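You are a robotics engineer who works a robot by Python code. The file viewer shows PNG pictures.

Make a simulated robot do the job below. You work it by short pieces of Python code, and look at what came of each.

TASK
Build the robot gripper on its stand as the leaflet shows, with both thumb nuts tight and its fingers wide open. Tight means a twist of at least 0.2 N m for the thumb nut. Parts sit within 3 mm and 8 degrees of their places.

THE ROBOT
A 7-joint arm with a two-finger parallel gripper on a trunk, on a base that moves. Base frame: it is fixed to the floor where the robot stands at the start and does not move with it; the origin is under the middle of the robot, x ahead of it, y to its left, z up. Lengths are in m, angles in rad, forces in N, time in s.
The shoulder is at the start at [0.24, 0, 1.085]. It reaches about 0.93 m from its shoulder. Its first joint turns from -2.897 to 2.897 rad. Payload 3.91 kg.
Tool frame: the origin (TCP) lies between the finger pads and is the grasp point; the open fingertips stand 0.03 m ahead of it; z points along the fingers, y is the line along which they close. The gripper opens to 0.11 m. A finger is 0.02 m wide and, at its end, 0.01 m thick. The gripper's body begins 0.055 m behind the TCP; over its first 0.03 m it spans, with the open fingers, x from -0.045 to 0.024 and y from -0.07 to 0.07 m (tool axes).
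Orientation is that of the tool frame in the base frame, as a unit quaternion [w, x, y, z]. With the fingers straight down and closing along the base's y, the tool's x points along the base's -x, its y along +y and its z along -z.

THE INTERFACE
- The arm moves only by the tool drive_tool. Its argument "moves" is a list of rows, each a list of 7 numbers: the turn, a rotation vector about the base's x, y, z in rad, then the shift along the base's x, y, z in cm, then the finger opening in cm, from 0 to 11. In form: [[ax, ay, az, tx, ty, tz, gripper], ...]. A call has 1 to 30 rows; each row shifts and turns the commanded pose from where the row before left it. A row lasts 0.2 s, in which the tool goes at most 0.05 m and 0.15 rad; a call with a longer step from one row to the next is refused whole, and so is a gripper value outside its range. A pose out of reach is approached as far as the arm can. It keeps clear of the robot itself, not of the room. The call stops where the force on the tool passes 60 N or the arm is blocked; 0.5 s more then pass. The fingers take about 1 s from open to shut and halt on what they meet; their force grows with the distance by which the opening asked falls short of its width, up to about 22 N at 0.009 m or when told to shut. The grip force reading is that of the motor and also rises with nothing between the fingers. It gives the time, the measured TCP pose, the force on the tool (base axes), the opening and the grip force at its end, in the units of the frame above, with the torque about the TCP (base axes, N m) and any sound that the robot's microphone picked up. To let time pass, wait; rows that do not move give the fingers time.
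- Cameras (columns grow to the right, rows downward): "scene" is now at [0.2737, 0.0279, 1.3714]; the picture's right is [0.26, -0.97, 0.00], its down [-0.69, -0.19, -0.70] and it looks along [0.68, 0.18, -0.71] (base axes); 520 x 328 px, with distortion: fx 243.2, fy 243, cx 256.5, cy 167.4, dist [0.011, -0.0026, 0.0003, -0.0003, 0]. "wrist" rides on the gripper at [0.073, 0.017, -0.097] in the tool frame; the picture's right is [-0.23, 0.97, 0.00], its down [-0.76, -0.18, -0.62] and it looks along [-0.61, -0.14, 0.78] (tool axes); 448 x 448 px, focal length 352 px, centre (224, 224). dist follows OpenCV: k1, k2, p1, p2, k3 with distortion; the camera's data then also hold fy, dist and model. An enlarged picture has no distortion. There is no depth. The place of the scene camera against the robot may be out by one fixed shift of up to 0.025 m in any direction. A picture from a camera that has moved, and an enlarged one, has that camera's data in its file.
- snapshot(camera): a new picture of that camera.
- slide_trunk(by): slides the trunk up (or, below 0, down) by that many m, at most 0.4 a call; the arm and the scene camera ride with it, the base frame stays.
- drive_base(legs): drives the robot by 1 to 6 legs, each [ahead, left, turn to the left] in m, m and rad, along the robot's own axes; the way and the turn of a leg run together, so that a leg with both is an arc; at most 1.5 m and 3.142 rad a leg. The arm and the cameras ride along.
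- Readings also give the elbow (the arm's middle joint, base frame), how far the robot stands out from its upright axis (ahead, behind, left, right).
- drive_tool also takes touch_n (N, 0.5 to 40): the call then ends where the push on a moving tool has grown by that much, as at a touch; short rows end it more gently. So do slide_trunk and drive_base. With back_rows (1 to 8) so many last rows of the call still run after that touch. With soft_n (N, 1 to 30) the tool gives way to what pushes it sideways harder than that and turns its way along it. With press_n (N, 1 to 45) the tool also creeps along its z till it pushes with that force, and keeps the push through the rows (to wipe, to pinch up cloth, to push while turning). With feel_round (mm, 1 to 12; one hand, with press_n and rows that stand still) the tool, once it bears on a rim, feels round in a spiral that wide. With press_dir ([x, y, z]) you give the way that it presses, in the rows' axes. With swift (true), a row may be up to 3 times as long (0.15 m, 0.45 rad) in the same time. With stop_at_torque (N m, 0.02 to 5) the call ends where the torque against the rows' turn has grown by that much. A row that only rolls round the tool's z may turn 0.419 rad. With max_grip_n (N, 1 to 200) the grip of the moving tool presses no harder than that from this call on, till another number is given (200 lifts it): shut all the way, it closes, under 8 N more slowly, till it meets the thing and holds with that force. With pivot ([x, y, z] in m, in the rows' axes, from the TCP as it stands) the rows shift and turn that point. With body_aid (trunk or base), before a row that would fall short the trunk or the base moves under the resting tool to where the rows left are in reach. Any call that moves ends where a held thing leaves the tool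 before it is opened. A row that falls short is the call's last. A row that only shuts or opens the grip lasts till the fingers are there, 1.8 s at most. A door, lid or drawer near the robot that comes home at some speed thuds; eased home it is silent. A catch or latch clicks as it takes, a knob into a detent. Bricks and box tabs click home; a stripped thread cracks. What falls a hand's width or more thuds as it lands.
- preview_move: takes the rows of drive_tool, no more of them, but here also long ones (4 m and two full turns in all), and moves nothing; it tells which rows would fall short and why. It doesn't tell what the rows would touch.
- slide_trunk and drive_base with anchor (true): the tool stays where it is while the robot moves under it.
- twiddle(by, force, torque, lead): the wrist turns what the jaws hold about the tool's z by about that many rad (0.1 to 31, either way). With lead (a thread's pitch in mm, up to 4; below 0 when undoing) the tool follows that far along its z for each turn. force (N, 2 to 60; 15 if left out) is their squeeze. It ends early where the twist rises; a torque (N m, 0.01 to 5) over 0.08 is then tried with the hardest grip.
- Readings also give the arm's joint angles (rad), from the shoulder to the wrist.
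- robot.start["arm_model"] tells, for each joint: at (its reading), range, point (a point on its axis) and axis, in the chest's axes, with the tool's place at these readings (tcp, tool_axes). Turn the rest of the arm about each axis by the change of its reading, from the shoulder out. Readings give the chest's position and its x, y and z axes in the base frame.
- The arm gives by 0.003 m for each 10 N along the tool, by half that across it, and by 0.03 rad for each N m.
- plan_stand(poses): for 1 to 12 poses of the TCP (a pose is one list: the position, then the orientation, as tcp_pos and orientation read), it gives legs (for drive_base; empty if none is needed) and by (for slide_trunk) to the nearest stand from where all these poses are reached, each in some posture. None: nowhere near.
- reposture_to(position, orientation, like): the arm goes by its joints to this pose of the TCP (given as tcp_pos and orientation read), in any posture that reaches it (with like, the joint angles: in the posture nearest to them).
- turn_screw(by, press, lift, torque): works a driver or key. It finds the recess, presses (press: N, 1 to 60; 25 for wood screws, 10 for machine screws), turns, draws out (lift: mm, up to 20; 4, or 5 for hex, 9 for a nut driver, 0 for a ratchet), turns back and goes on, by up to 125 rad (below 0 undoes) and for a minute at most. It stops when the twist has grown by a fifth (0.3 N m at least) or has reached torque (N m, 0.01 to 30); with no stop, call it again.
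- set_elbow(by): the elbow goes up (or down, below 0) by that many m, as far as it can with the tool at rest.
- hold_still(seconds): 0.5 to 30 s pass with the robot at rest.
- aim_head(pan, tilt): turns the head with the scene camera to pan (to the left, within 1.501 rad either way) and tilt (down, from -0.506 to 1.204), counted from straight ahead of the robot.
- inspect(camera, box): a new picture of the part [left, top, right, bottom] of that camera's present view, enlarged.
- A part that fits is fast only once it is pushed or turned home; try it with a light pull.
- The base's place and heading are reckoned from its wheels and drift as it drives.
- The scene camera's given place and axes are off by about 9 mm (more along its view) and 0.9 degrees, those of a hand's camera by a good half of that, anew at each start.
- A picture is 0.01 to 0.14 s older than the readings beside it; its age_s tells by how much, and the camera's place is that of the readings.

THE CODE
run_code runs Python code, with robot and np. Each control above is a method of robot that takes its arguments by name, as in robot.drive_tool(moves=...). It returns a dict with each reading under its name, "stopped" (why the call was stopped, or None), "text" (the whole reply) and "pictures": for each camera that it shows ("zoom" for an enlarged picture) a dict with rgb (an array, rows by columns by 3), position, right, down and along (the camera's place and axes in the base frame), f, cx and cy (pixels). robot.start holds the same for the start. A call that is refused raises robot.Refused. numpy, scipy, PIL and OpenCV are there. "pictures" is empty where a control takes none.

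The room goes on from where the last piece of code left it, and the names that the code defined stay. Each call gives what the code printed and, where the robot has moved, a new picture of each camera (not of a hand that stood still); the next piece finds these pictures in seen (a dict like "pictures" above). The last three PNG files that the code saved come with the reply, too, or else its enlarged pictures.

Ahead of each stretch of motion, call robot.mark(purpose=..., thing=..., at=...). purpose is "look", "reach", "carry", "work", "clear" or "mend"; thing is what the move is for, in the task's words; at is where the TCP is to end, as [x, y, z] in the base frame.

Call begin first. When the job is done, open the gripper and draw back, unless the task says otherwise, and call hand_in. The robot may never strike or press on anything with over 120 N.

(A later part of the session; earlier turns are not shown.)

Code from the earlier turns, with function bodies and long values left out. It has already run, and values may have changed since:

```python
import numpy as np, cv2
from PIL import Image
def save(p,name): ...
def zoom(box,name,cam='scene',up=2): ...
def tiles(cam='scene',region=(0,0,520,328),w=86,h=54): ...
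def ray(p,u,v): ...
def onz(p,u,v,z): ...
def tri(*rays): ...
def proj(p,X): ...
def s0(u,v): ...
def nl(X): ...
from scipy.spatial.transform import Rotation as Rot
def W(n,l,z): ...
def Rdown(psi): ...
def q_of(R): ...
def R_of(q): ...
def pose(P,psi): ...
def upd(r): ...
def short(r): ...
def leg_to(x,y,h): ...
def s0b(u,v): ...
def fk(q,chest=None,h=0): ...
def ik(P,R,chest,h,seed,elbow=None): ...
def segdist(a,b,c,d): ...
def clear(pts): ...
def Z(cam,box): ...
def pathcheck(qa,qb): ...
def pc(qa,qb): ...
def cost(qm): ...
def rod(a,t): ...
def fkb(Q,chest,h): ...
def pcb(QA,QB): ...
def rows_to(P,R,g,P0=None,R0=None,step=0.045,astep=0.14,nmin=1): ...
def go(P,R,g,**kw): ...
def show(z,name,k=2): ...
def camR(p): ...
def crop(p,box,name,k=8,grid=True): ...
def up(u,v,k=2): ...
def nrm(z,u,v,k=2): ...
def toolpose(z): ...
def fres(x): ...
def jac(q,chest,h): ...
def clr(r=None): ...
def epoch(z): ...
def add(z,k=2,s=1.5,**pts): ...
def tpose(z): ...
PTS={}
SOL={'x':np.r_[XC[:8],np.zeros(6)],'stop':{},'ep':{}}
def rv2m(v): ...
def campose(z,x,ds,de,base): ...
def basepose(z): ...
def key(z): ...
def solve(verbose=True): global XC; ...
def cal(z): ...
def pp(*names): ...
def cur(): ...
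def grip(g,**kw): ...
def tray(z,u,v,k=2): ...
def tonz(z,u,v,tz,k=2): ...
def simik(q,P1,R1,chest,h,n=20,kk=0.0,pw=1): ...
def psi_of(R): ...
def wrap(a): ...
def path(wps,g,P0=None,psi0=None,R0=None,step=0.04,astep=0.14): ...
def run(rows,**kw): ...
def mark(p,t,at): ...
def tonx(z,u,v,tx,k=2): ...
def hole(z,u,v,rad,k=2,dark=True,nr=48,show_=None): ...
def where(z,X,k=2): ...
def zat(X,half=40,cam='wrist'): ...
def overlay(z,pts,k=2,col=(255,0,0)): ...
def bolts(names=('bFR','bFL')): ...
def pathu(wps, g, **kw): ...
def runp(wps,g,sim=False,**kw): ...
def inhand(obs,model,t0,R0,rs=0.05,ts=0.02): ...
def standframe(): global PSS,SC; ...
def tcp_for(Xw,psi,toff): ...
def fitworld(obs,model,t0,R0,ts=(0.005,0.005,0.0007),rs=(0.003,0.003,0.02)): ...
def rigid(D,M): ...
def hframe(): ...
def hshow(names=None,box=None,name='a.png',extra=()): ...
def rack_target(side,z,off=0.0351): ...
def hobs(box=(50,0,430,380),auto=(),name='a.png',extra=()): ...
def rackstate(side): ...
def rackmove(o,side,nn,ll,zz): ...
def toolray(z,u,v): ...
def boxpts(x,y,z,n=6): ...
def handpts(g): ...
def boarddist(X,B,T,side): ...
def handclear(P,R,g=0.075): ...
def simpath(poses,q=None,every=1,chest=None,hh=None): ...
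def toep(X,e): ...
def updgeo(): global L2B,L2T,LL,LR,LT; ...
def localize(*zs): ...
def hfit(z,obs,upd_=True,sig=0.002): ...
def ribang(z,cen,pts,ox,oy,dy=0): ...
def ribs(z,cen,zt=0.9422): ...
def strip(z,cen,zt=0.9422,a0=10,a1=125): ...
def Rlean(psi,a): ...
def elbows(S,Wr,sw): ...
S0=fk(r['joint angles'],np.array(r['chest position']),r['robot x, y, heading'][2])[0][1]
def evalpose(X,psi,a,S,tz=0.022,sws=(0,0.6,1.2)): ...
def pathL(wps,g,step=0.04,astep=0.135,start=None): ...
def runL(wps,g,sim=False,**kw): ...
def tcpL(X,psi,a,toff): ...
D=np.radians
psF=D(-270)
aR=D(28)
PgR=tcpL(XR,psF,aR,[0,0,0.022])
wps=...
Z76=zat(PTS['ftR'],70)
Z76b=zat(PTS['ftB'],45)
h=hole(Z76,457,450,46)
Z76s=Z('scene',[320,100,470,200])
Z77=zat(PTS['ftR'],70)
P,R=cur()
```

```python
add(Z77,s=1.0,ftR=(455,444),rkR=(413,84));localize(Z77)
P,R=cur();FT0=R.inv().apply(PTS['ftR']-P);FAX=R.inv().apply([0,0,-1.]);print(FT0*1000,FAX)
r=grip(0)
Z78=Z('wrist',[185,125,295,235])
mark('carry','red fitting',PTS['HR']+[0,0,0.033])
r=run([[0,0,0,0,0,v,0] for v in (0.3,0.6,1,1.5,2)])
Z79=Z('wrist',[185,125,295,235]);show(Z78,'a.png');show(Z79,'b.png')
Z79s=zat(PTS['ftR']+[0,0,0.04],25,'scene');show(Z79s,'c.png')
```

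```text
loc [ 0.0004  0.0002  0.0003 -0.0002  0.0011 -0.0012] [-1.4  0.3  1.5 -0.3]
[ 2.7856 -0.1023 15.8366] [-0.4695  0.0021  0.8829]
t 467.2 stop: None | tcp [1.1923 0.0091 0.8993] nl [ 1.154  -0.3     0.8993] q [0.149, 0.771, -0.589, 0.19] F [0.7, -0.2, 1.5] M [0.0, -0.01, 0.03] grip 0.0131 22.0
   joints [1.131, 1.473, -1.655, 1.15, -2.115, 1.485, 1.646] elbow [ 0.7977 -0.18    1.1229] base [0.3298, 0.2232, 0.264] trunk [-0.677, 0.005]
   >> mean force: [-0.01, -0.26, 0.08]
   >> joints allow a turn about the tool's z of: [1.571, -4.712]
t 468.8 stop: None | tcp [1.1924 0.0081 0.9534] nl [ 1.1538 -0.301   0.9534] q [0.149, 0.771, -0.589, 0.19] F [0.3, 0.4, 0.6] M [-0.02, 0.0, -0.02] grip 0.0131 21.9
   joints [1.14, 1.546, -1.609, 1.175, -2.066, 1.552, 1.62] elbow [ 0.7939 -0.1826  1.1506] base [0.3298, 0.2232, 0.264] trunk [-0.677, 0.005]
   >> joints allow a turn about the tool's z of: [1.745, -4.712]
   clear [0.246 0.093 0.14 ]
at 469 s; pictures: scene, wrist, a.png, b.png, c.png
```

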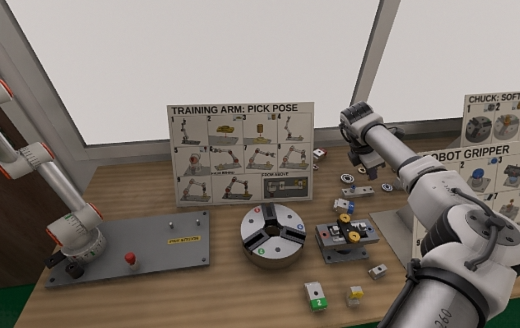

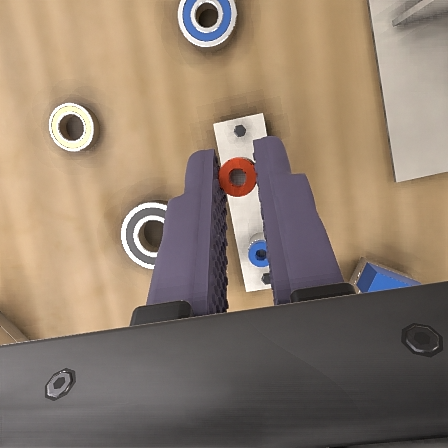

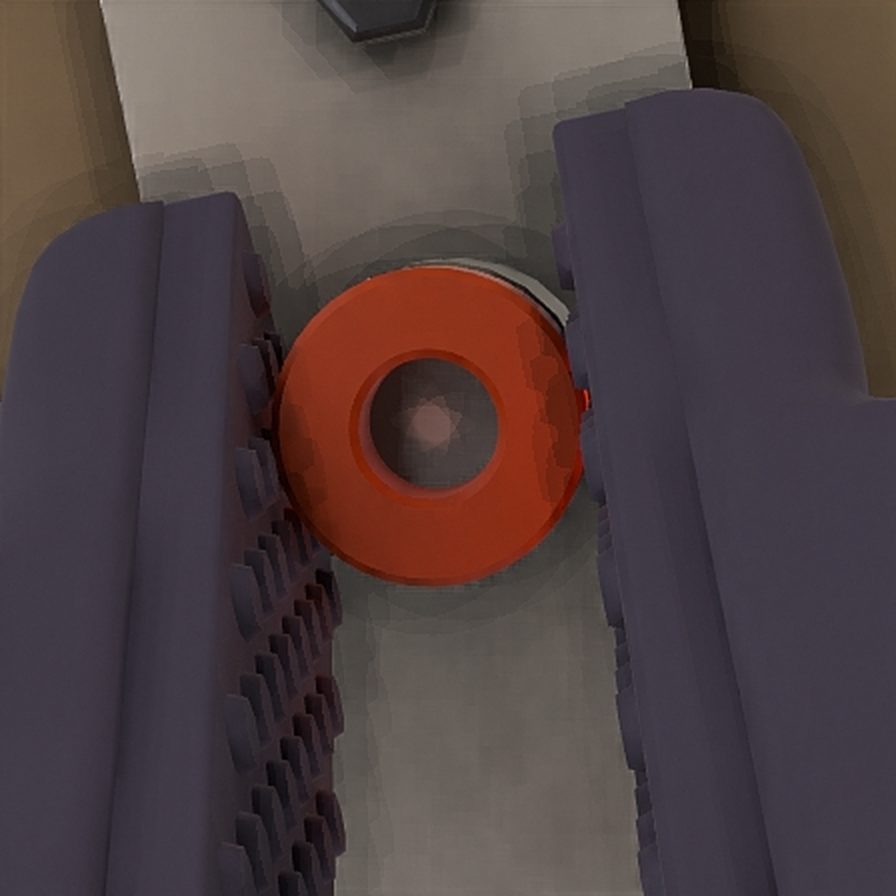

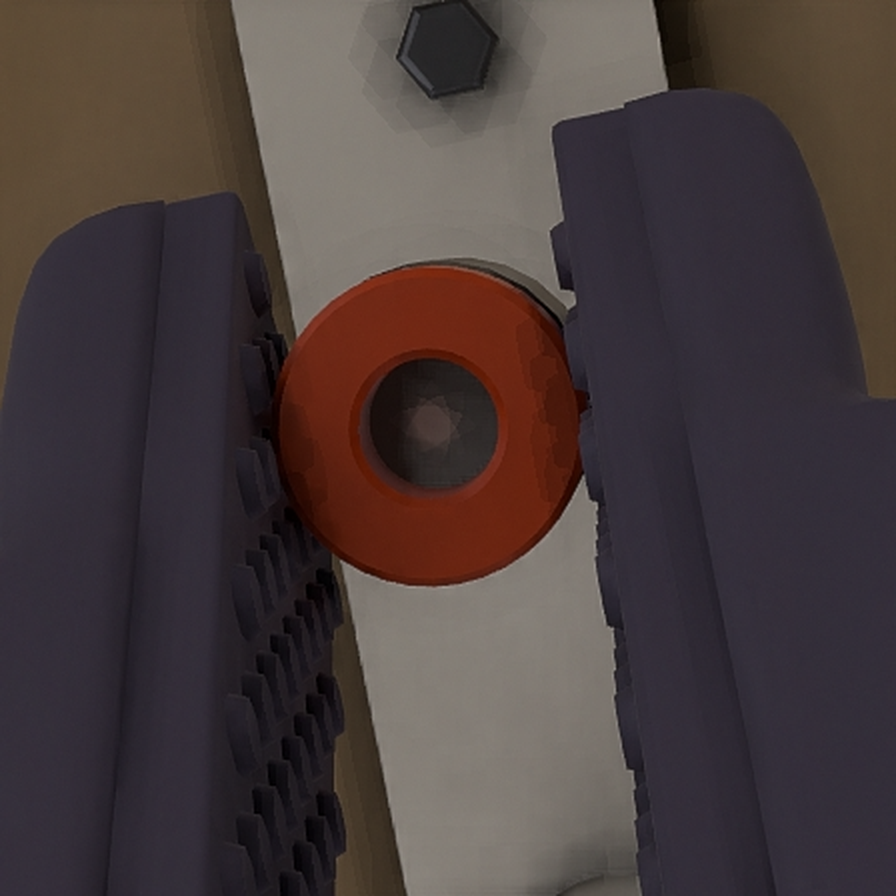

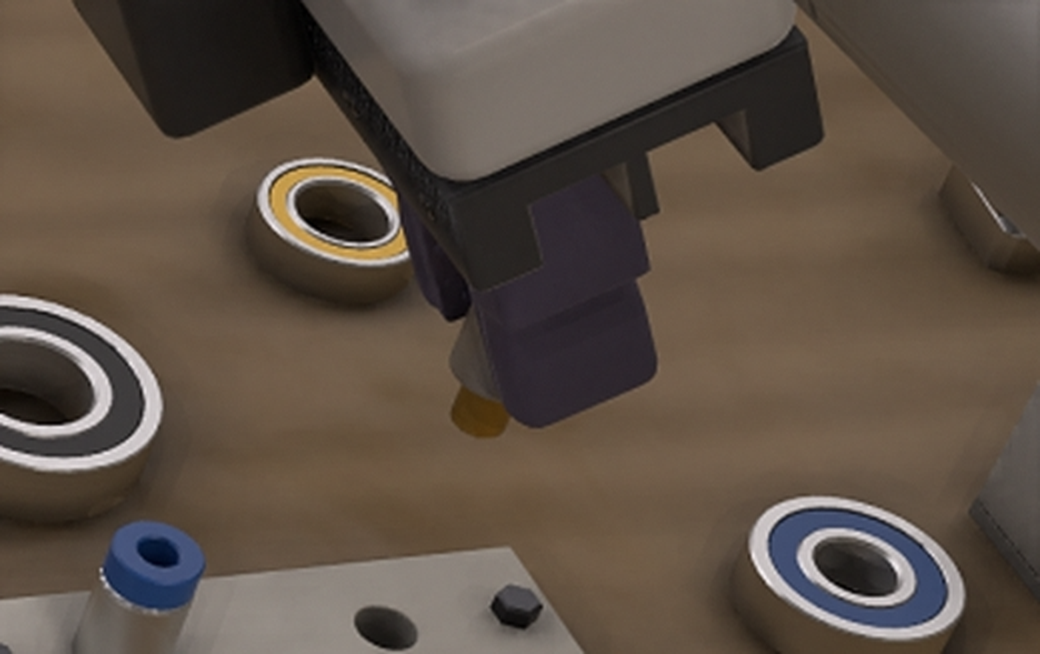

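```python
def gpose(z):
    p,Rt=tpose(z);ds=SOL['stop'].get(key(z),np.zeros(6));return p+ds[:3],Rot.from_matrix(rv2m(ds[3:])@Rt)
Pg,Rg=gpose(Z78);FAX=Rg.inv().apply([0,0,-1.])
o,dd=tray(Z79,429,427,2)
# top lies 0.8876 high at the grip pose
ow,dw=Pg+Rg.apply(o),Rg.apply(dd);FT=o+dd*(PTS['ftR'][2]-ow[2])/dw[2];print(FT*1000,FAX)
P,R=cur()
Image.fromarray(overlay(Z79s,[P+R.apply(FT+FAX*h) for h in (0,0.0226,0.0326,0.0376)]+[PTS['ftB'],PTS['rkR']])).save('a.png')
def place_rot(R,ax):
    """smallest turn of R that brings the tool-frame axis ax straight down"""
    v=R.apply(ax);c=np.cross(v,[0,0,-1.]);return Rot.from_rotvec(c/np.linalg.norm(c)*np.arcsin(np.linalg.norm(c)))*R if np.linalg.norm(c)>1e-9 else R
aF=np.arctan2(-FAX[0],FAX[2]);print(np.degrees(aF))
TIP=FT+FAX*0.036
Ph=tcpL(PTS['HR']+[0,0,0.005],psF,aF,TIP);print(nl(Ph))
wps=[(W(1.14,-0.25,0.995),psF,aF),(W(1.08,-0.17,1.008),psF,aF),(W(0.995,-0.098,1.0),psF,aF),(Ph,psF,aF)]
rows=runL(wps,0,sim=1)
```

```text
[ 4.046   0.0779 15.7465] [-0.4694 -0.0046  0.883 ]
27.996343700066088
[ 0.9795 -0.0895  0.9732]
[ 1.16  1.59 -1.6   1.28 -2.03  1.62  1.69] el [ 0.79 -0.19  1.17] tcp [ 1.149 -0.273  0.981] [0.257 0.118 0.141] hand L/main 0.063 0.069
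[ 1.19  1.62 -1.59  1.42 -1.99  1.67  1.78] el [ 0.78 -0.19  1.18] tcp [ 1.135 -0.241  0.998] [0.269 0.143 0.143] hand L/main 0.054 0.066
[ 1.24  1.65 -1.59  1.57 -1.96  1.71  1.88] el [ 0.76 -0.2   1.19] tcp [ 1.114 -0.209  1.004] [0.283 0.166 0.147] hand L/main 0.054 0.061
[ 1.28  1.67 -1.59  1.72 -1.92  1.74  1.98] el [ 0.75 -0.2   1.2 ] tcp [ 1.088 -0.179  1.008] [0.297 0.189 0.152] hand L/main 0.074 0.075
[ 1.32  1.69 -1.59  1.86 -1.88  1.77  2.08] el [ 0.73 -0.21  1.2 ] tcp [ 1.061 -0.151  1.008] [0.311 0.212 0.16 ] hand L/main 0.086 0.1
[ 1.36  1.71 -1.6   2.   -1.85  1.78  2.18] el [ 0.72 -0.21  1.21] tcp [ 1.031 -0.125  1.006] [0.325 0.236 0.174] hand L/main 0.109 0.125
[ 1.4   1.73 -1.6   2.13 -1.82  1.78  2.27] el [ 0.71 -0.22  1.22] tcp [ 1.    -0.101  1.001] [0.338 0.259 0.192] hand L/main 0.135 0.149
[ 1.42  1.72 -1.67  2.2  -1.86  1.75  2.35] el [ 0.7  -0.22  1.21] tcp [ 0.98  -0.09   0.973] [0.339 0.267 0.204] hand L/main 0.14 0.163
worst-case forearm [0.092 0.115 0.138 0.16  0.183 0.205 0.227 0.248 0.255]
8 every row is in reach
at 469 s; pictures: scene, wrist, a.png
```

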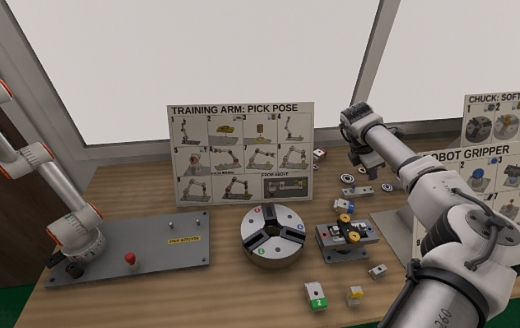

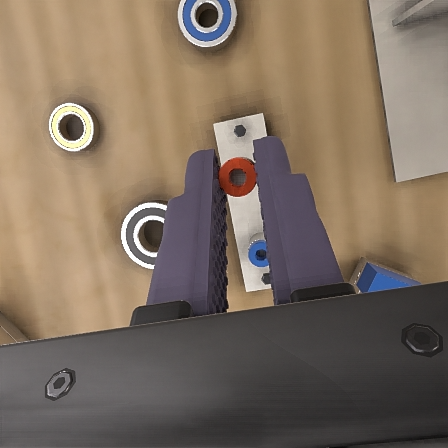

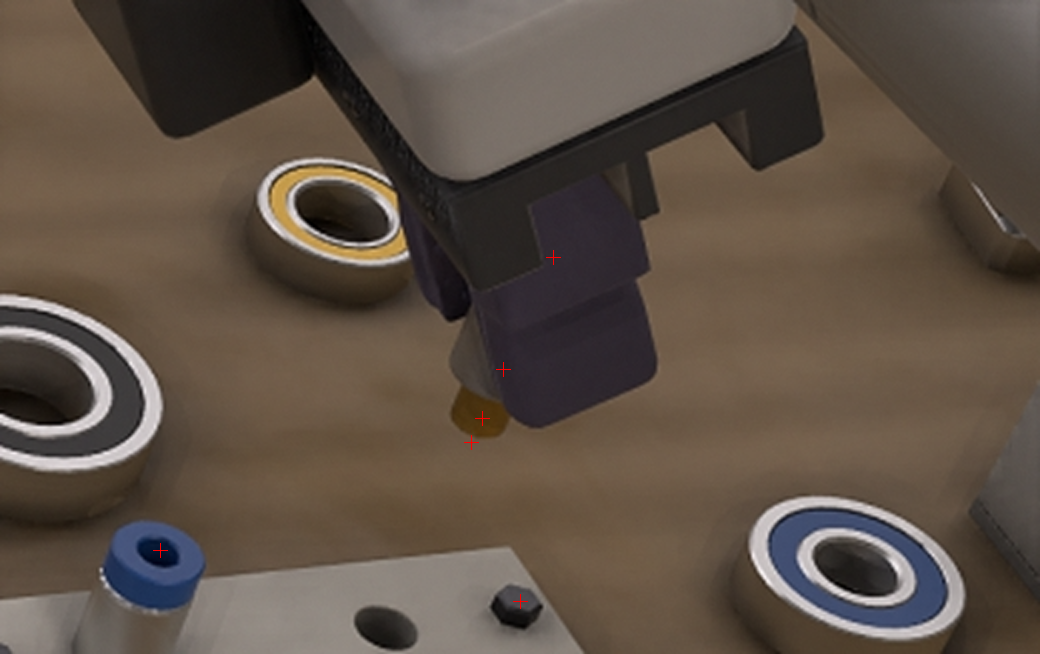

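```python
TIP=FT+FAX*0.0326
Ph=tcpL(PTS['HR']+[0,0,0.005],psF,aF,TIP);wps[-1]=(Ph,psF,aF)
r=runL(wps,0)
Z80=hobs(box=(110,20,370,280))
Z80s=zat(PTS['HR']+[0,0,0.01],22,'scene');P,R=cur();Image.fromarray(overlay(Z80s,[PTS['HR'],P+R.apply(TIP)])).save('b.png')
```

```text
t 471.0 stop: None | tcp [0.9683 0.1681 0.9706] nl [ 0.9788 -0.0884  0.9706] q [0.148, 0.771, -0.588, 0.195] F [0.1, 0.9, -0.8] M [0.01, 0.02, 0.03] grip 0.0131 22.3
   joints [1.401, 1.792, -1.716, 2.206, -1.822, 1.677, 2.368] elbow [ 0.7033 -0.2093  1.2359] base [0.3298, 0.2232, 0.264] trunk [-0.677, 0.005]
   >> joints allow a turn about the tool's z of: [0.698, -3.665]
   clear [0.349 0.271 0.206]
{'HR': (454, 521), 'HB': (284, -498), 'HAx': (368, 26), 'SF': (597, -74), 'SB': (124, 39), 'CFL': (693, 566), 'CBL': (254, 639), 'CFR': (525, -689), 'CBR': (22, -533), 'PFL': (609, 375), 'PBL': (269, 439), 'PFR': (497, -408), 'PBR': (127, -305)}
at 471 s; pictures: scene, wrist, a.png, b.png
```

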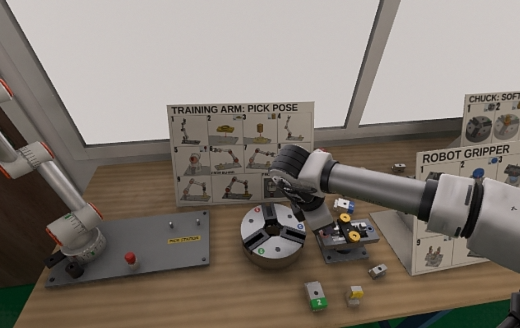

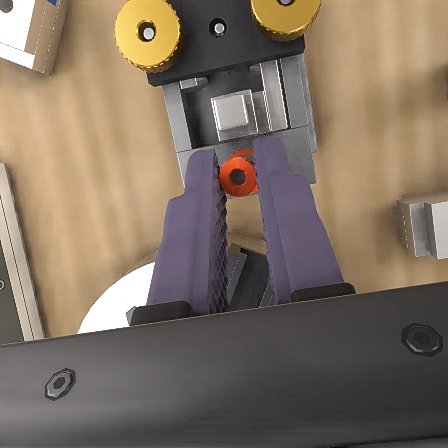

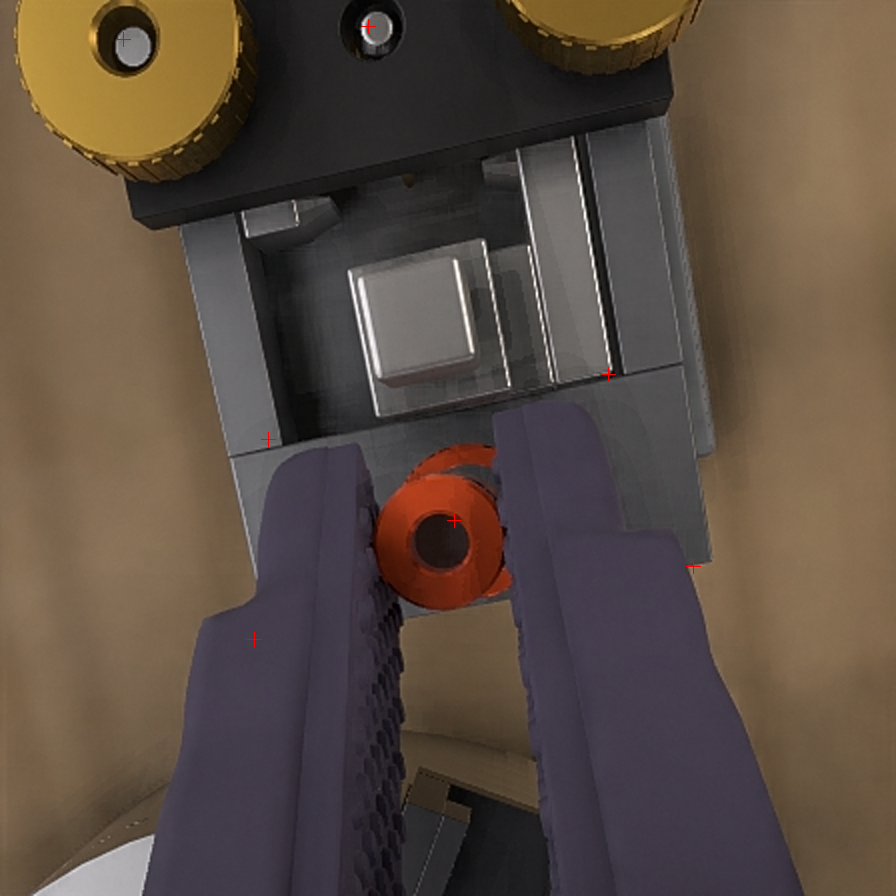

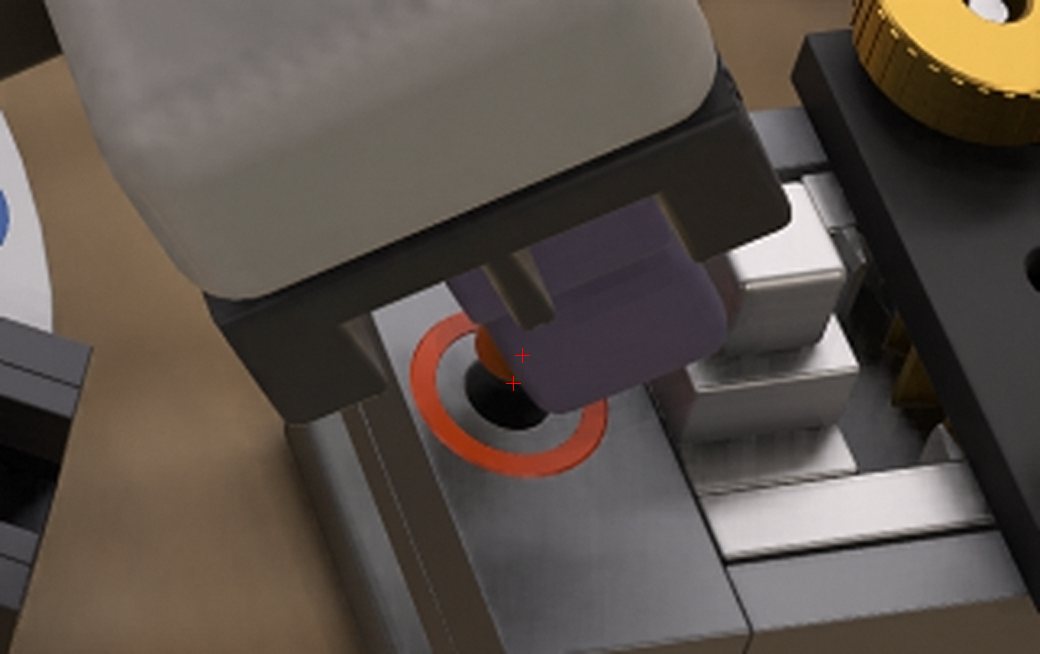

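```python
x=hfit(Z80,[(Z80,'SB',(133,47)),(Z80,'HAx',(376,29)),(Z80,'PBL',(281,445)),(Z80,'PFL',(624,374)),(Z80,'CFL',(711,561))])
print(hframe())
P,R=cur();tip=P+R.apply(TIP);d=PTS['HR']-tip;print('tip',nl(tip),'d',d*1000,'axis',np.degrees(R.apply(FAX)[:2]))
Z80c=Z('wrist',[185,125,295,235]);ring=[PTS['HR']+rr*np.array([np.cos(a),np.sin(a),0]) for a in np.arange(16)*np.pi/8 for rr in (0.0092,)]
Image.fromarray(overlay(Z80c,ring+[P+R.apply(FT)],col=(0,255,0))).save('a.png')
```

```text
hfit [-0.2   0.06 19.21  0.79 -0.25 -0.2  -0.28  0.09  0.13] [-0.4  0.3 -0.1 -0.6  1.7 -0.4 -1.2 -0.2 -0.   0.9]
(array([0.9864, 0.0995, 0.9202]), np.float64(0.0032270767905825948))
tip [ 0.9799 -0.1006  0.9257] d [-1.6009 -0.2157 -5.5665] axis [ 0.3432 -0.2893]
at 471 s; pictures: a.png
```

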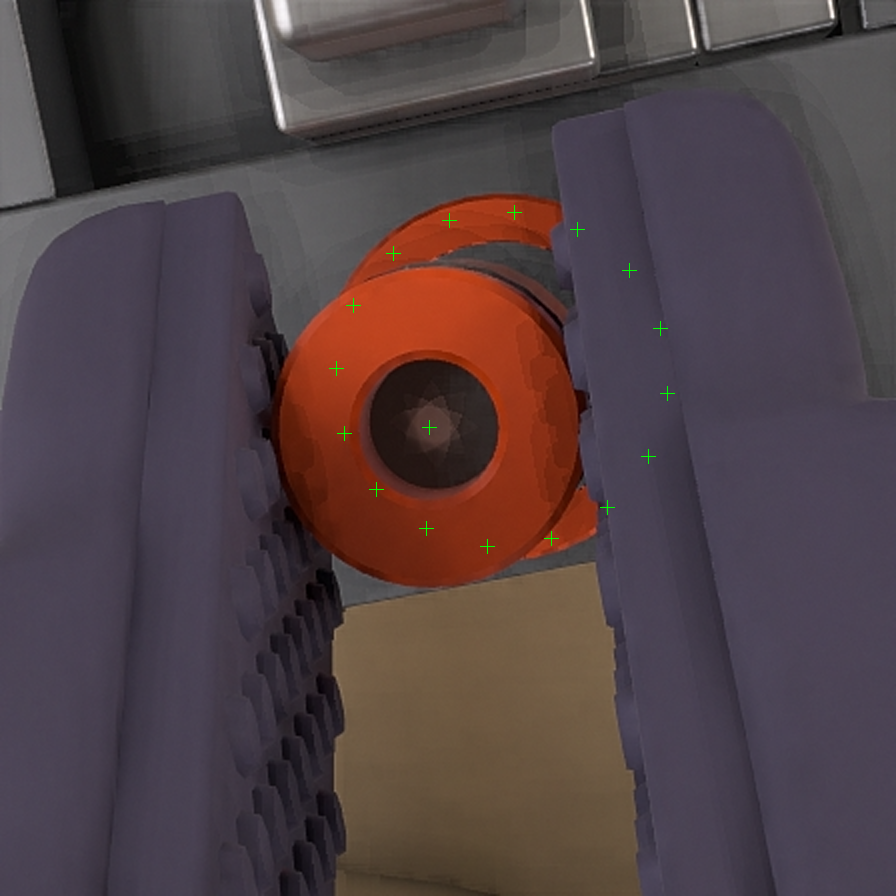

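```python
def insert_rows(target,tip,ax,h0,depth,g=0,st=0.2):
    P,R=cur();R1=place_rot(R,ax);P1=target+[0,0,h0]-R1.apply(tip)
    rows=[[*map(float,(R1*R.inv()).as_rotvec()),*map(float,(P1-P)*100),g],[0,0,0,0,0,0,g]]
    n=int(np.ceil((h0+depth)*100/st));return rows+[[0,0,0,0,0,-(h0+depth)*100/n,g]]*n
rows=insert_rows(PTS['HR'],TIP,FAX,0.003,0.012);print(np.round(rows[0],3),len(rows))
r=run(rows,touch_n=5)
P,R=cur();print('tip',nl(P+R.apply(TIP)),nl(PTS['HR']))
Z81=hobs(box=(110,20,370,280))
Z81c=Z('wrist',[185,125,295,235]);show(Z81c,'b.png')
```

```text
[ 0.005  0.006  0.    -0.133 -0.044 -0.249  0.   ] 10
t 473.8 stop: stopped in row 10: the force on the tool changed by as much as was asked; the commanded pose now lies on the row's line, as far along as the tool got | tcp [0.9679 0.1682 0.9554] nl [ 0.9784 -0.0882  0.9554] q [0.146, 0.771, -0.589, 0.193] F [0.2, -0.6, 0.3] M [-0.01, 0.0, 0.0] grip 0.0131 22.4
   joints [1.401, 1.773, -1.747, 2.208, -1.852, 1.66, 2.379] elbow [ 0.7034 -0.2151  1.2301] base [0.3298, 0.2232, 0.264] trunk [-0.676, 0.007]
   >> joints allow a turn about the tool's z of: [0.698, -3.84]
   >> heard: snap
   >> stopped in row 10: the force on the tool changed by as much as was asked; the commanded pose now lies on the row's line, as far along as the tool got
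   clear [0.345 0.267 0.206]
tip [ 0.9786 -0.0992  0.9107] [ 0.9783 -0.1004  0.9202]
{'HR': (451, 519), 'HB': (237, -624), 'HAx': (343, -33), 'SF': (598, -160), 'SB': (67, -15), 'CFL': (717, 564), 'CBL': (234, 653), 'CFR': (503, -855), 'CBR': (-59, -655), 'PFL': (619, 354), 'PBL': (245, 433), 'PFR': (478, -529), 'PBR': (67, -397)}
at 474 s; pictures: scene, wrist, a.png, b.png
```

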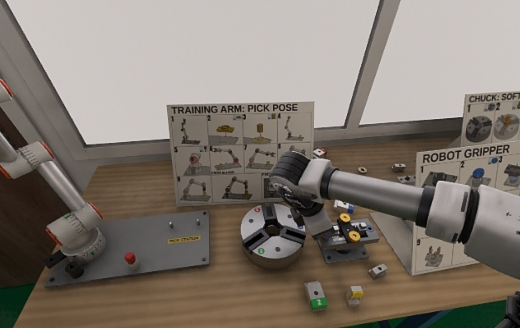

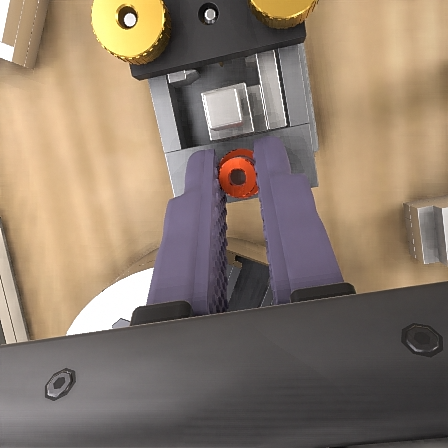

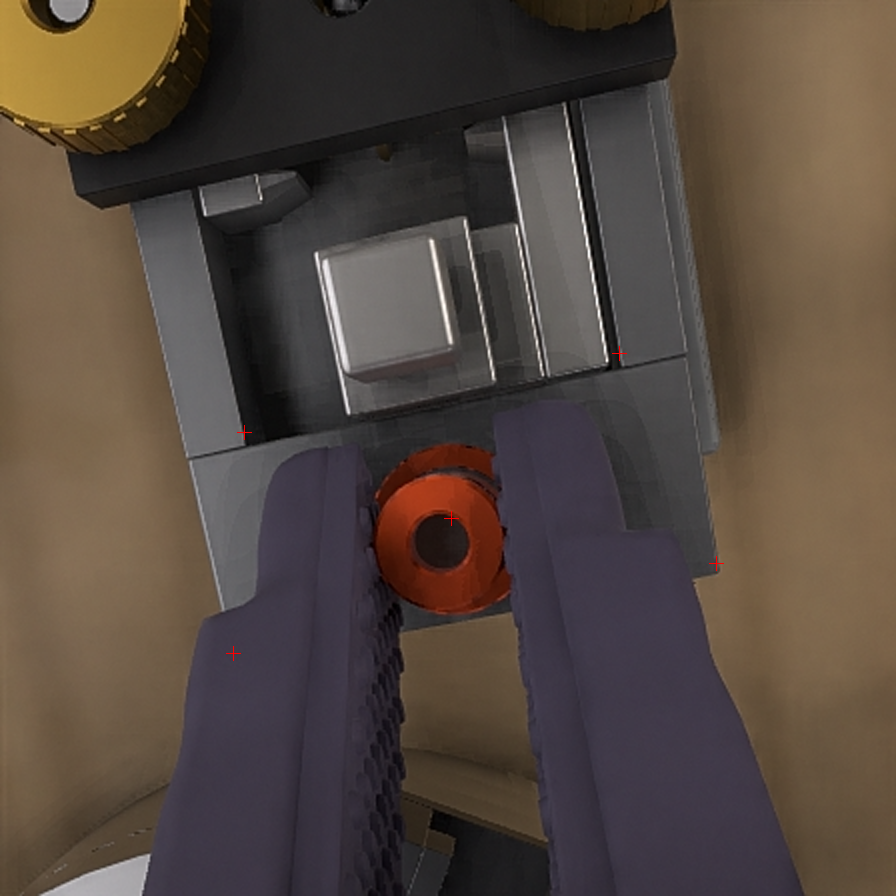

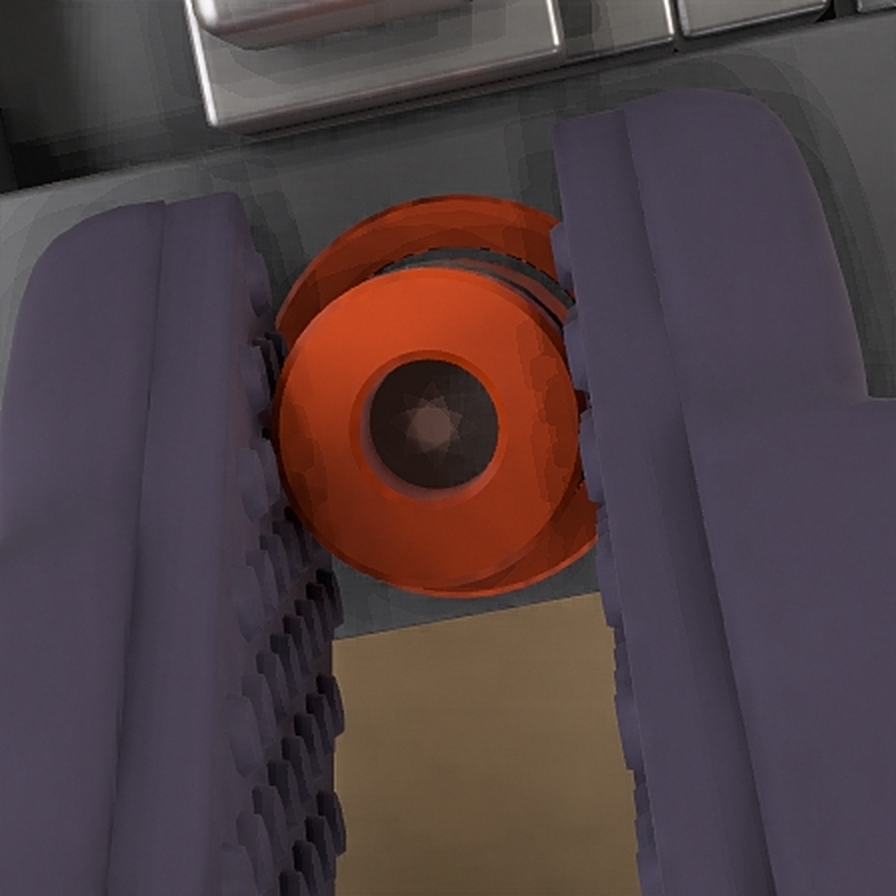

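```python
P,R=cur();mark('work','red fitting',P)
r=run([[0,0,0,0,0,-0.08,0]]*3+[[0,0,0,0,0,0,0]]*2,touch_n=8)
r=run([[0,0,0,0,0,0.06,0]]*3+[[0,0,0,0,0,0,0]]*3,touch_n=3)
Z82=Z('wrist',[110,20,370,280]);show(Z82,'a.png')
Z82s=zat(PTS['HAx'],45,'scene');show(Z82s,'b.png')
```

```text
t 474.9 stop: None | tcp [0.9675 0.1683 0.9552] nl [ 0.9781 -0.088   0.9552] q [0.145, 0.772, -0.588, 0.194] F [1.2, -0.8, 5.0] M [-0.05, -0.07, 0.09] grip 0.0131 22.5
   joints [1.403, 1.773, -1.749, 2.211, -1.857, 1.66, 2.381] elbow [ 0.7034 -0.2151  1.2301] base [0.3298, 0.2232, 0.264] trunk [-0.676, 0.007]
   >> mean force: [2.09, 0.31, 5.03]
   >> joints allow a turn about the tool's z of: [0.698, -3.84]
   clear [0.346 0.267 0.206]
t 476.3 stop: None | tcp [0.9677 0.1682 0.9553] nl [ 0.9782 -0.0882  0.9553] q [0.146, 0.772, -0.588, 0.192] F [0.2, -0.5, 3.8] M [-0.05, -0.02, 0.04] grip 0.0131 21.8
   joints [1.401, 1.773, -1.747, 2.21, -1.854, 1.66, 2.379] elbow [ 0.7034 -0.2151  1.2301] base [0.3298, 0.2232, 0.264] trunk [-0.676, 0.007]
   >> mean force: [0.77, -0.71, 2.77]
   >> joints allow a turn about the tool's z of: [0.698, -3.84]
   clear [0.345 0.267 0.207]
at 476 s; pictures: scene, wrist, a.png, b.png
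```

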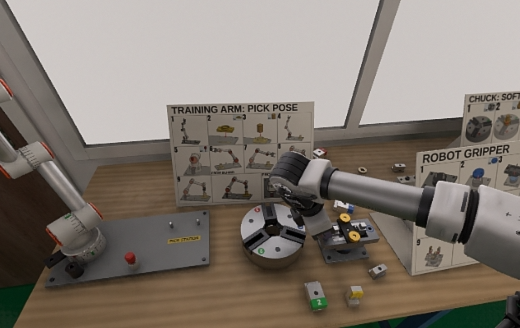

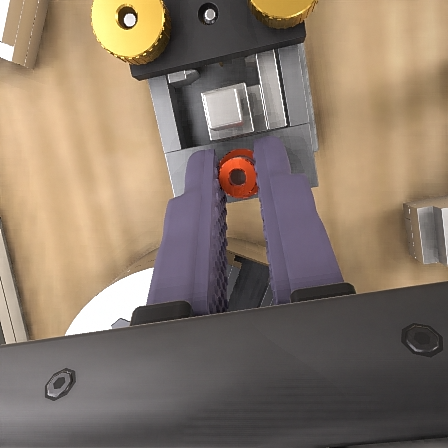

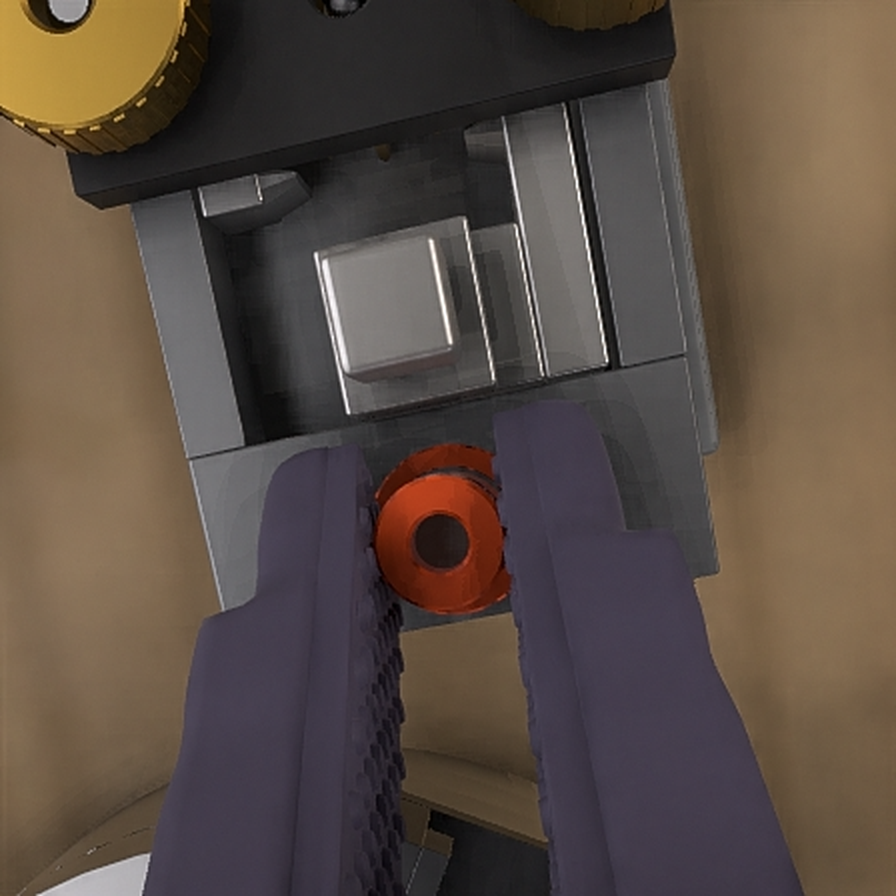

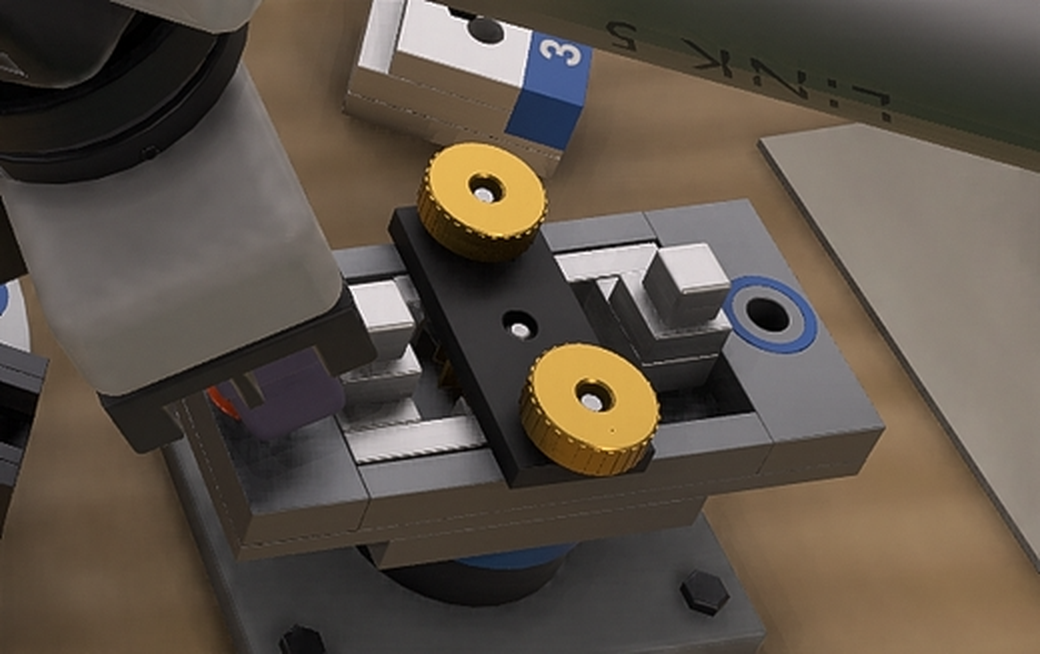

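```python
r=run([[0,0,0,0,0,0.07,0]]*4+[[0,0,0,0,0,0,0]]*3,touch_n=7)
Z83=Z('wrist',[110,20,370,280]);show(Z83,'a.png')
Z83s=zat(PTS['HAx'],45,'scene');show(Z83s,'b.png')
```

```text
t 477.9 stop: None | tcp [0.9676 0.1669 0.9551] nl [ 0.9778 -0.0894  0.9551] q [0.145, 0.772, -0.589, 0.19] F [-0.5, 0.0, -3.8] M [0.11, 0.06, -0.02] grip 0.0131 21.8
   joints [1.407, 1.773, -1.742, 2.208, -1.847, 1.658, 2.374] elbow [ 0.7057 -0.2137  1.2277] base [0.3298, 0.2232, 0.264] trunk [-0.676, 0.007]
   >> mean force: [0.26, -0.77, -3.83]
   >> joints allow a turn about the tool's z of: [0.698, -3.84]
   clear [0.346 0.266 0.205]
at 478 s; pictures: scene, wrist, a.png, b.png
```

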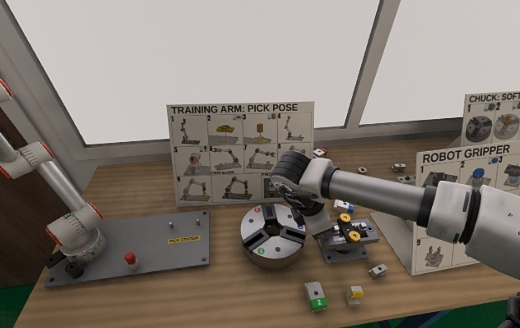

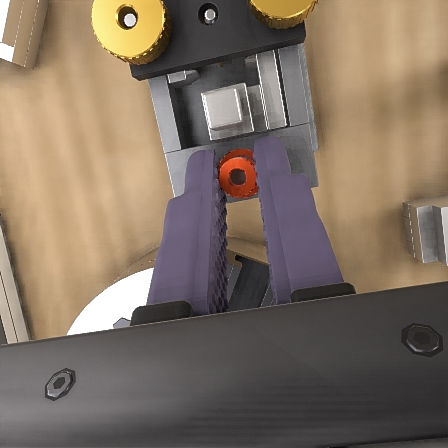

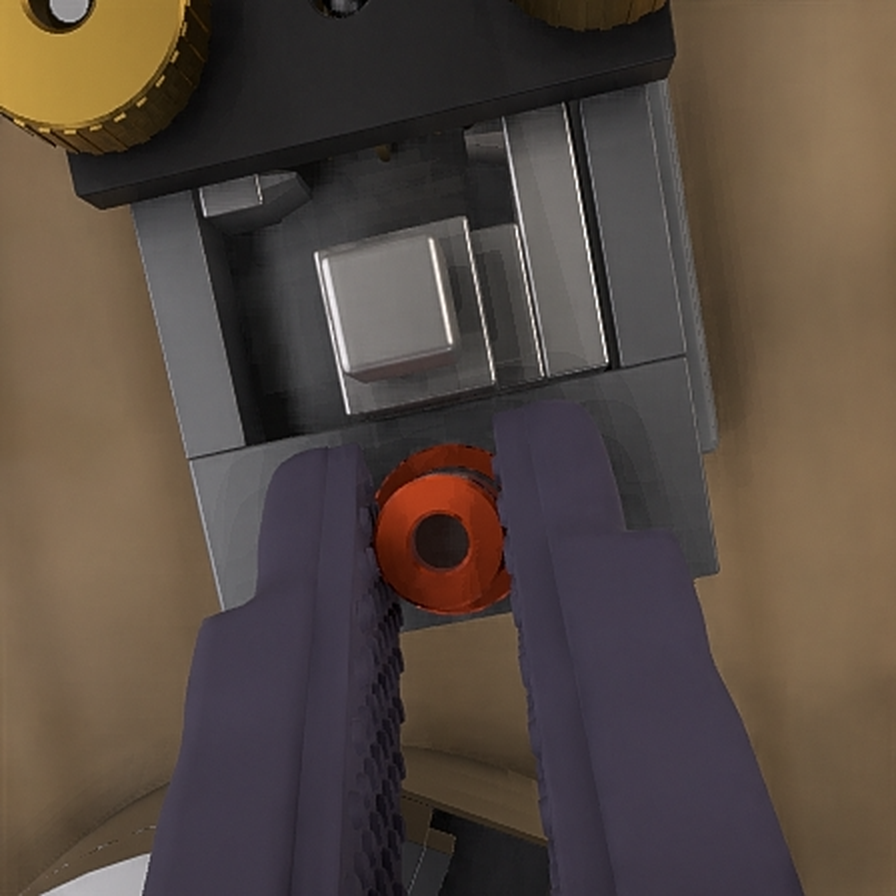

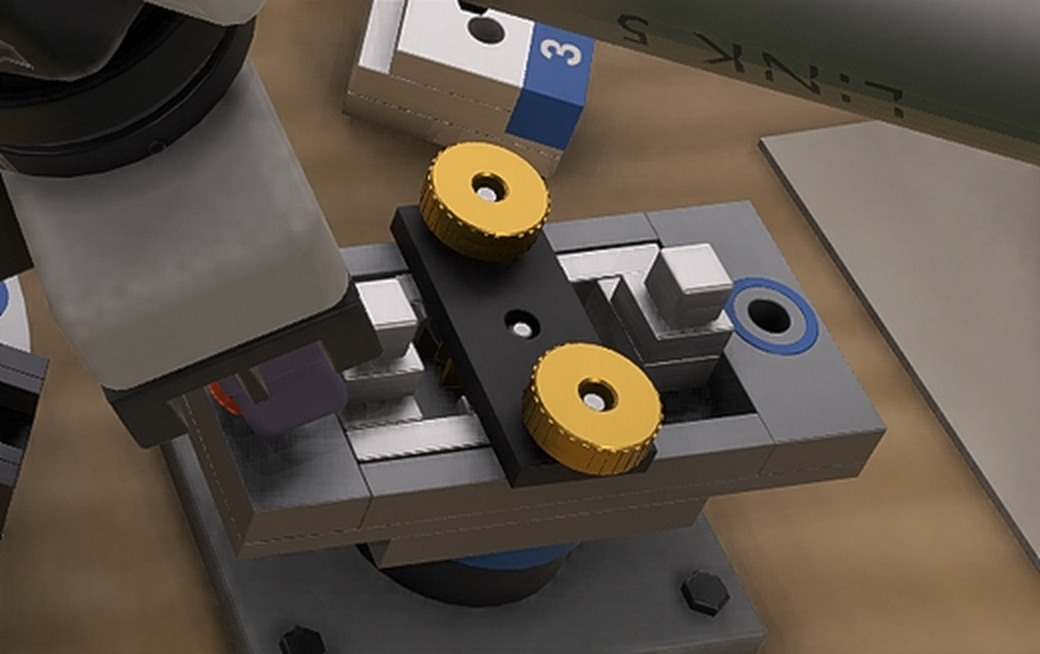

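```python
P,R=cur()
for ad in (16,20,24):
    a=D(ad);Pg=tcpL(PTS['ftB']-[0,0,0.009],psF,a,[0,0,0.022]);print(ad,evalpose(PTS['ftB']-[0,0,0.009],psF,a,S0))
    for psd in (-270,-255,-240):
        print('   port',psd,[evalpose(PTS['HB']+[0,0,0.0137+dz],D(psd),a,S0)[2:] for dz in (0,0.03)])
aB=D(20);PgB=tcpL(PTS['ftB']-[0,0,0.009],psF,aB,[0,0,0.022]);print(nl(PgB))
wps=[(P+[0,0,0.035],psF,aF),(W(1.06,-0.16,1.0),psF,D(26)),(W(1.135,-0.235,0.98),psF,D(22)),(PgB+[0,0,0.035],psF,aB)]
rows=runL(wps,2.8,sim=1)
```

```text
16 (array([ 1.154, -0.205,  1.097]), np.float64(0.641), [np.float64(0.091), np.float64(0.1), np.float64(0.124)], np.float64(0.051), np.float64(0.1))
   port -270 [([np.float64(0.146), np.float64(0.146), np.float64(0.146)], np.float64(0.157), np.float64(0.023)), ([np.float64(0.156), np.float64(0.156), np.float64(0.156)], np.float64(0.17), np.float64(0.037))]
   port -255 [([np.float64(0.15), np.float64(0.15), np.float64(0.15)], np.float64(0.167), np.float64(0.015)), ([np.float64(0.16), np.float64(0.16), np.float64(0.16)], np.float64(0.18), np.float64(0.025))]
   port -240 [([np.float64(0.153), np.float64(0.153), np.float64(0.153)], np.float64(0.171), np.float64(0.014)), ([np.float64(0.163), np.float64(0.163), np.float64(0.163)], np.float64(0.184), np.float64(0.022))]
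20 (array([ 1.154, -0.19 ,  1.092]), np.float64(0.633), [np.float64(0.101), np.float64(0.11), np.float64(0.135)], np.float64(0.043), np.float64(0.099))
   port -270 [([np.float64(0.158), np.float64(0.158), np.float64(0.158)], np.float64(0.154), np.float64(0.03)), ([np.float64(0.167), np.float64(0.167), np.float64(0.167)], np.float64(0.168), np.float64(0.042))]
   port -255 [([np.float64(0.164), np.float64(0.164), np.float64(0.164)], np.float64(0.166), np.float64(0.026)), ([np.float64(0.172), np.float64(0.172), np.float64(0.172)], np.float64(0.18), np.float64(0.034))]
   port -240 [([np.float64(0.166), np.float64(0.166), np.float64(0.166)], np.float64(0.171), np.float64(0.025)), ([np.float64(0.175), np.float64(0.175), np.float64(0.175)], np.float64(0.183), np.float64(0.033))]
24 (array([ 1.154, -0.175,  1.086]), np.float64(0.627), [np.float64(0.111), np.float64(0.12), np.float64(0.145)], np.float64(0.036), np.float64(0.098))
   port -270 [([np.float64(0.171), np.float64(0.171), np.float64(0.171)], np.float64(0.152), np.float64(0.039)), ([np.float64(0.178), np.float64(0.178), np.float64(0.178)], np.float64(0.165), np.float64(0.049))]
   port -255 [([np.float64(0.177), np.float64(0.177), np.float64(0.177)], np.float64(0.165), np.float64(0.036)), ([np.float64(0.184), np.float64(0.184), np.float64(0.184)], np.float64(0.179), np.float64(0.044))]
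   port -240 [([np.float64(0.178), np.float64(0.178), np.float64(0.178)], np.float64(0.171), np.float64(0.036)), ([np.float64(0.187), np.float64(0.187), np.float64(0.187)], np.float64(0.183), np.float64(0.043))]
[ 1.1537 -0.2598  0.8993]
[ 1.42  1.82 -1.66  2.2  -1.77  1.69  2.34] el [ 0.7  -0.21  1.25] tcp [ 0.98  -0.091  0.993] [0.36  0.276 0.201] hand L/main 0.148 0.163
[ 1.4   1.82 -1.67  2.08 -1.77  1.67  2.25] el [ 0.71 -0.21  1.25] tcp [ 1.01  -0.116  0.998] [0.354 0.252 0.18 ] hand L/main 0.125 0.132
[ 1.36  1.81 -1.68  1.95 -1.78  1.64  2.15] el [ 0.72 -0.21  1.24] tcp [ 1.039 -0.141  1.   ] [0.343 0.227 0.163] hand L/main 0.1 0.105
[ 1.32  1.79 -1.69  1.81 -1.78  1.61  2.05] el [ 0.73 -0.2   1.24] tcp [ 1.067 -0.167  1.   ] [0.33  0.201 0.152] hand L/main 0.081 0.077
[ 1.28  1.77 -1.7   1.65 -1.78  1.58  1.95] el [ 0.75 -0.2   1.23] tcp [ 1.095 -0.193  0.996] [0.313 0.176 0.148] hand L/main 0.066 0.053
[ 1.22  1.74 -1.71  1.49 -1.78  1.55  1.84] el [ 0.77 -0.19  1.22] tcp [ 1.122 -0.22   0.987] [0.294 0.151 0.144] hand L/main 0.051 0.052
[ 1.17  1.69 -1.73  1.33 -1.79  1.51  1.75] el [ 0.78 -0.19  1.2 ] tcp [ 1.143 -0.245  0.968] [0.274 0.125 0.146] hand L/main 0.051 0.071
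[ 1.13  1.63 -1.75  1.22 -1.8   1.46  1.69] el [ 0.8  -0.18  1.18] tcp [ 1.154 -0.26   0.934] [0.257 0.104 0.152] hand L/main 0.052 0.084
worst-case forearm [0.252 0.258 0.238 0.214 0.189 0.165 0.14  0.117 0.101]
8 every row is in reach
at 478 s; pictures: scene, wrist
```

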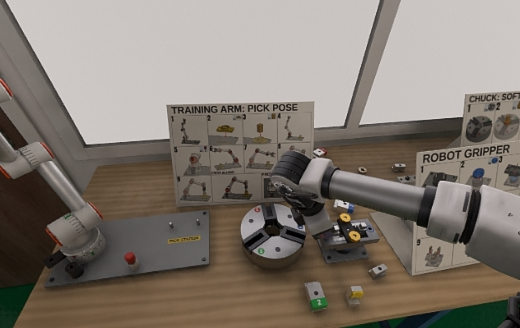

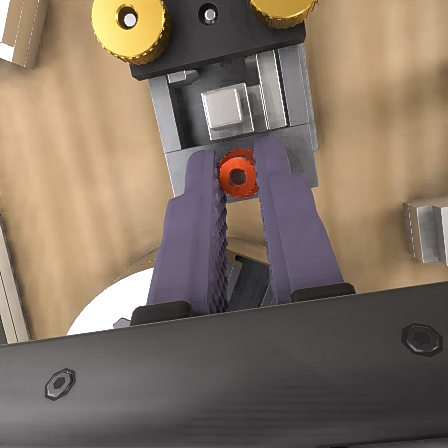

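```python
aB=D(22);PgB=tcpL(PTS['ftB']-[0,0,0.009],psF,aB,[0,0,0.022])
mark('clear','red fitting',P+[0,0,0.035])
r=run([[0,0,0,0,0,-0.15,0],[0,0,0,0,0,0,2.8]])
P,R=cur()
wps=[(P+[0,0,0.035],psF,aF),(W(1.06,-0.16,1.0),psF,D(26)),(W(1.135,-0.237,0.98),psF,D(23)),(PgB+[0,0,0.03],psF,aB)]
mark('reach','blue fitting',PgB)
r=runL(wps,2.8)
Z84=zat(PTS['ftB'],90);Image.fromarray(overlay(Z84,[PTS[k] for k in('ftB','rkR','rkL')])).save('a.png');print([where(Z84,PTS[k]) for k in('ftB','rkR','rkL')])
Z84s=zat(PTS['HAx'],45,'scene');show(Z84s,'b.png')
```

```text
t 478.7 stop: None | tcp [0.9668 0.1654 0.9559] nl [ 0.9766 -0.0907  0.9559] q [0.147, 0.771, -0.589, 0.193] F [-0.7, -0.3, 0.2] M [0.0, -0.01, 0.04] grip 0.0282 0.0
   joints [1.401, 1.775, -1.747, 2.211, -1.852, 1.663, 2.381] elbow [ 0.706  -0.2162  1.2269] base [0.3298, 0.2232, 0.264] trunk [-0.676, 0.007]
   >> joints allow a turn about the tool's z of: [0.698, -3.84]
   clear [0.345 0.268 0.206]
t 480.8 stop: None | tcp [1.1805 0.0509 0.9286] nl [ 1.1534 -0.2566  0.9286] q [0.117, 0.777, -0.601, 0.15] F [0.2, -0.3, -0.9] M [-0.02, -0.01, 0.0] grip 0.0282 0.0
   joints [1.127, 1.634, -1.777, 1.239, -1.826, 1.45, 1.731] elbow [ 0.7969 -0.1812  1.1755] base [0.3298, 0.2232, 0.264] trunk [-0.676, 0.007]
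   >> joints allow a turn about the tool's z of: [1.745, -4.712]
   clear [0.256 0.109 0.158]
[array([446.6316, 446.159 ]), array([ 304.9149, -331.7659]), array([499.1452, 626.5383])]
at 481 s; pictures: scene, wrist, a.png, b.png
```

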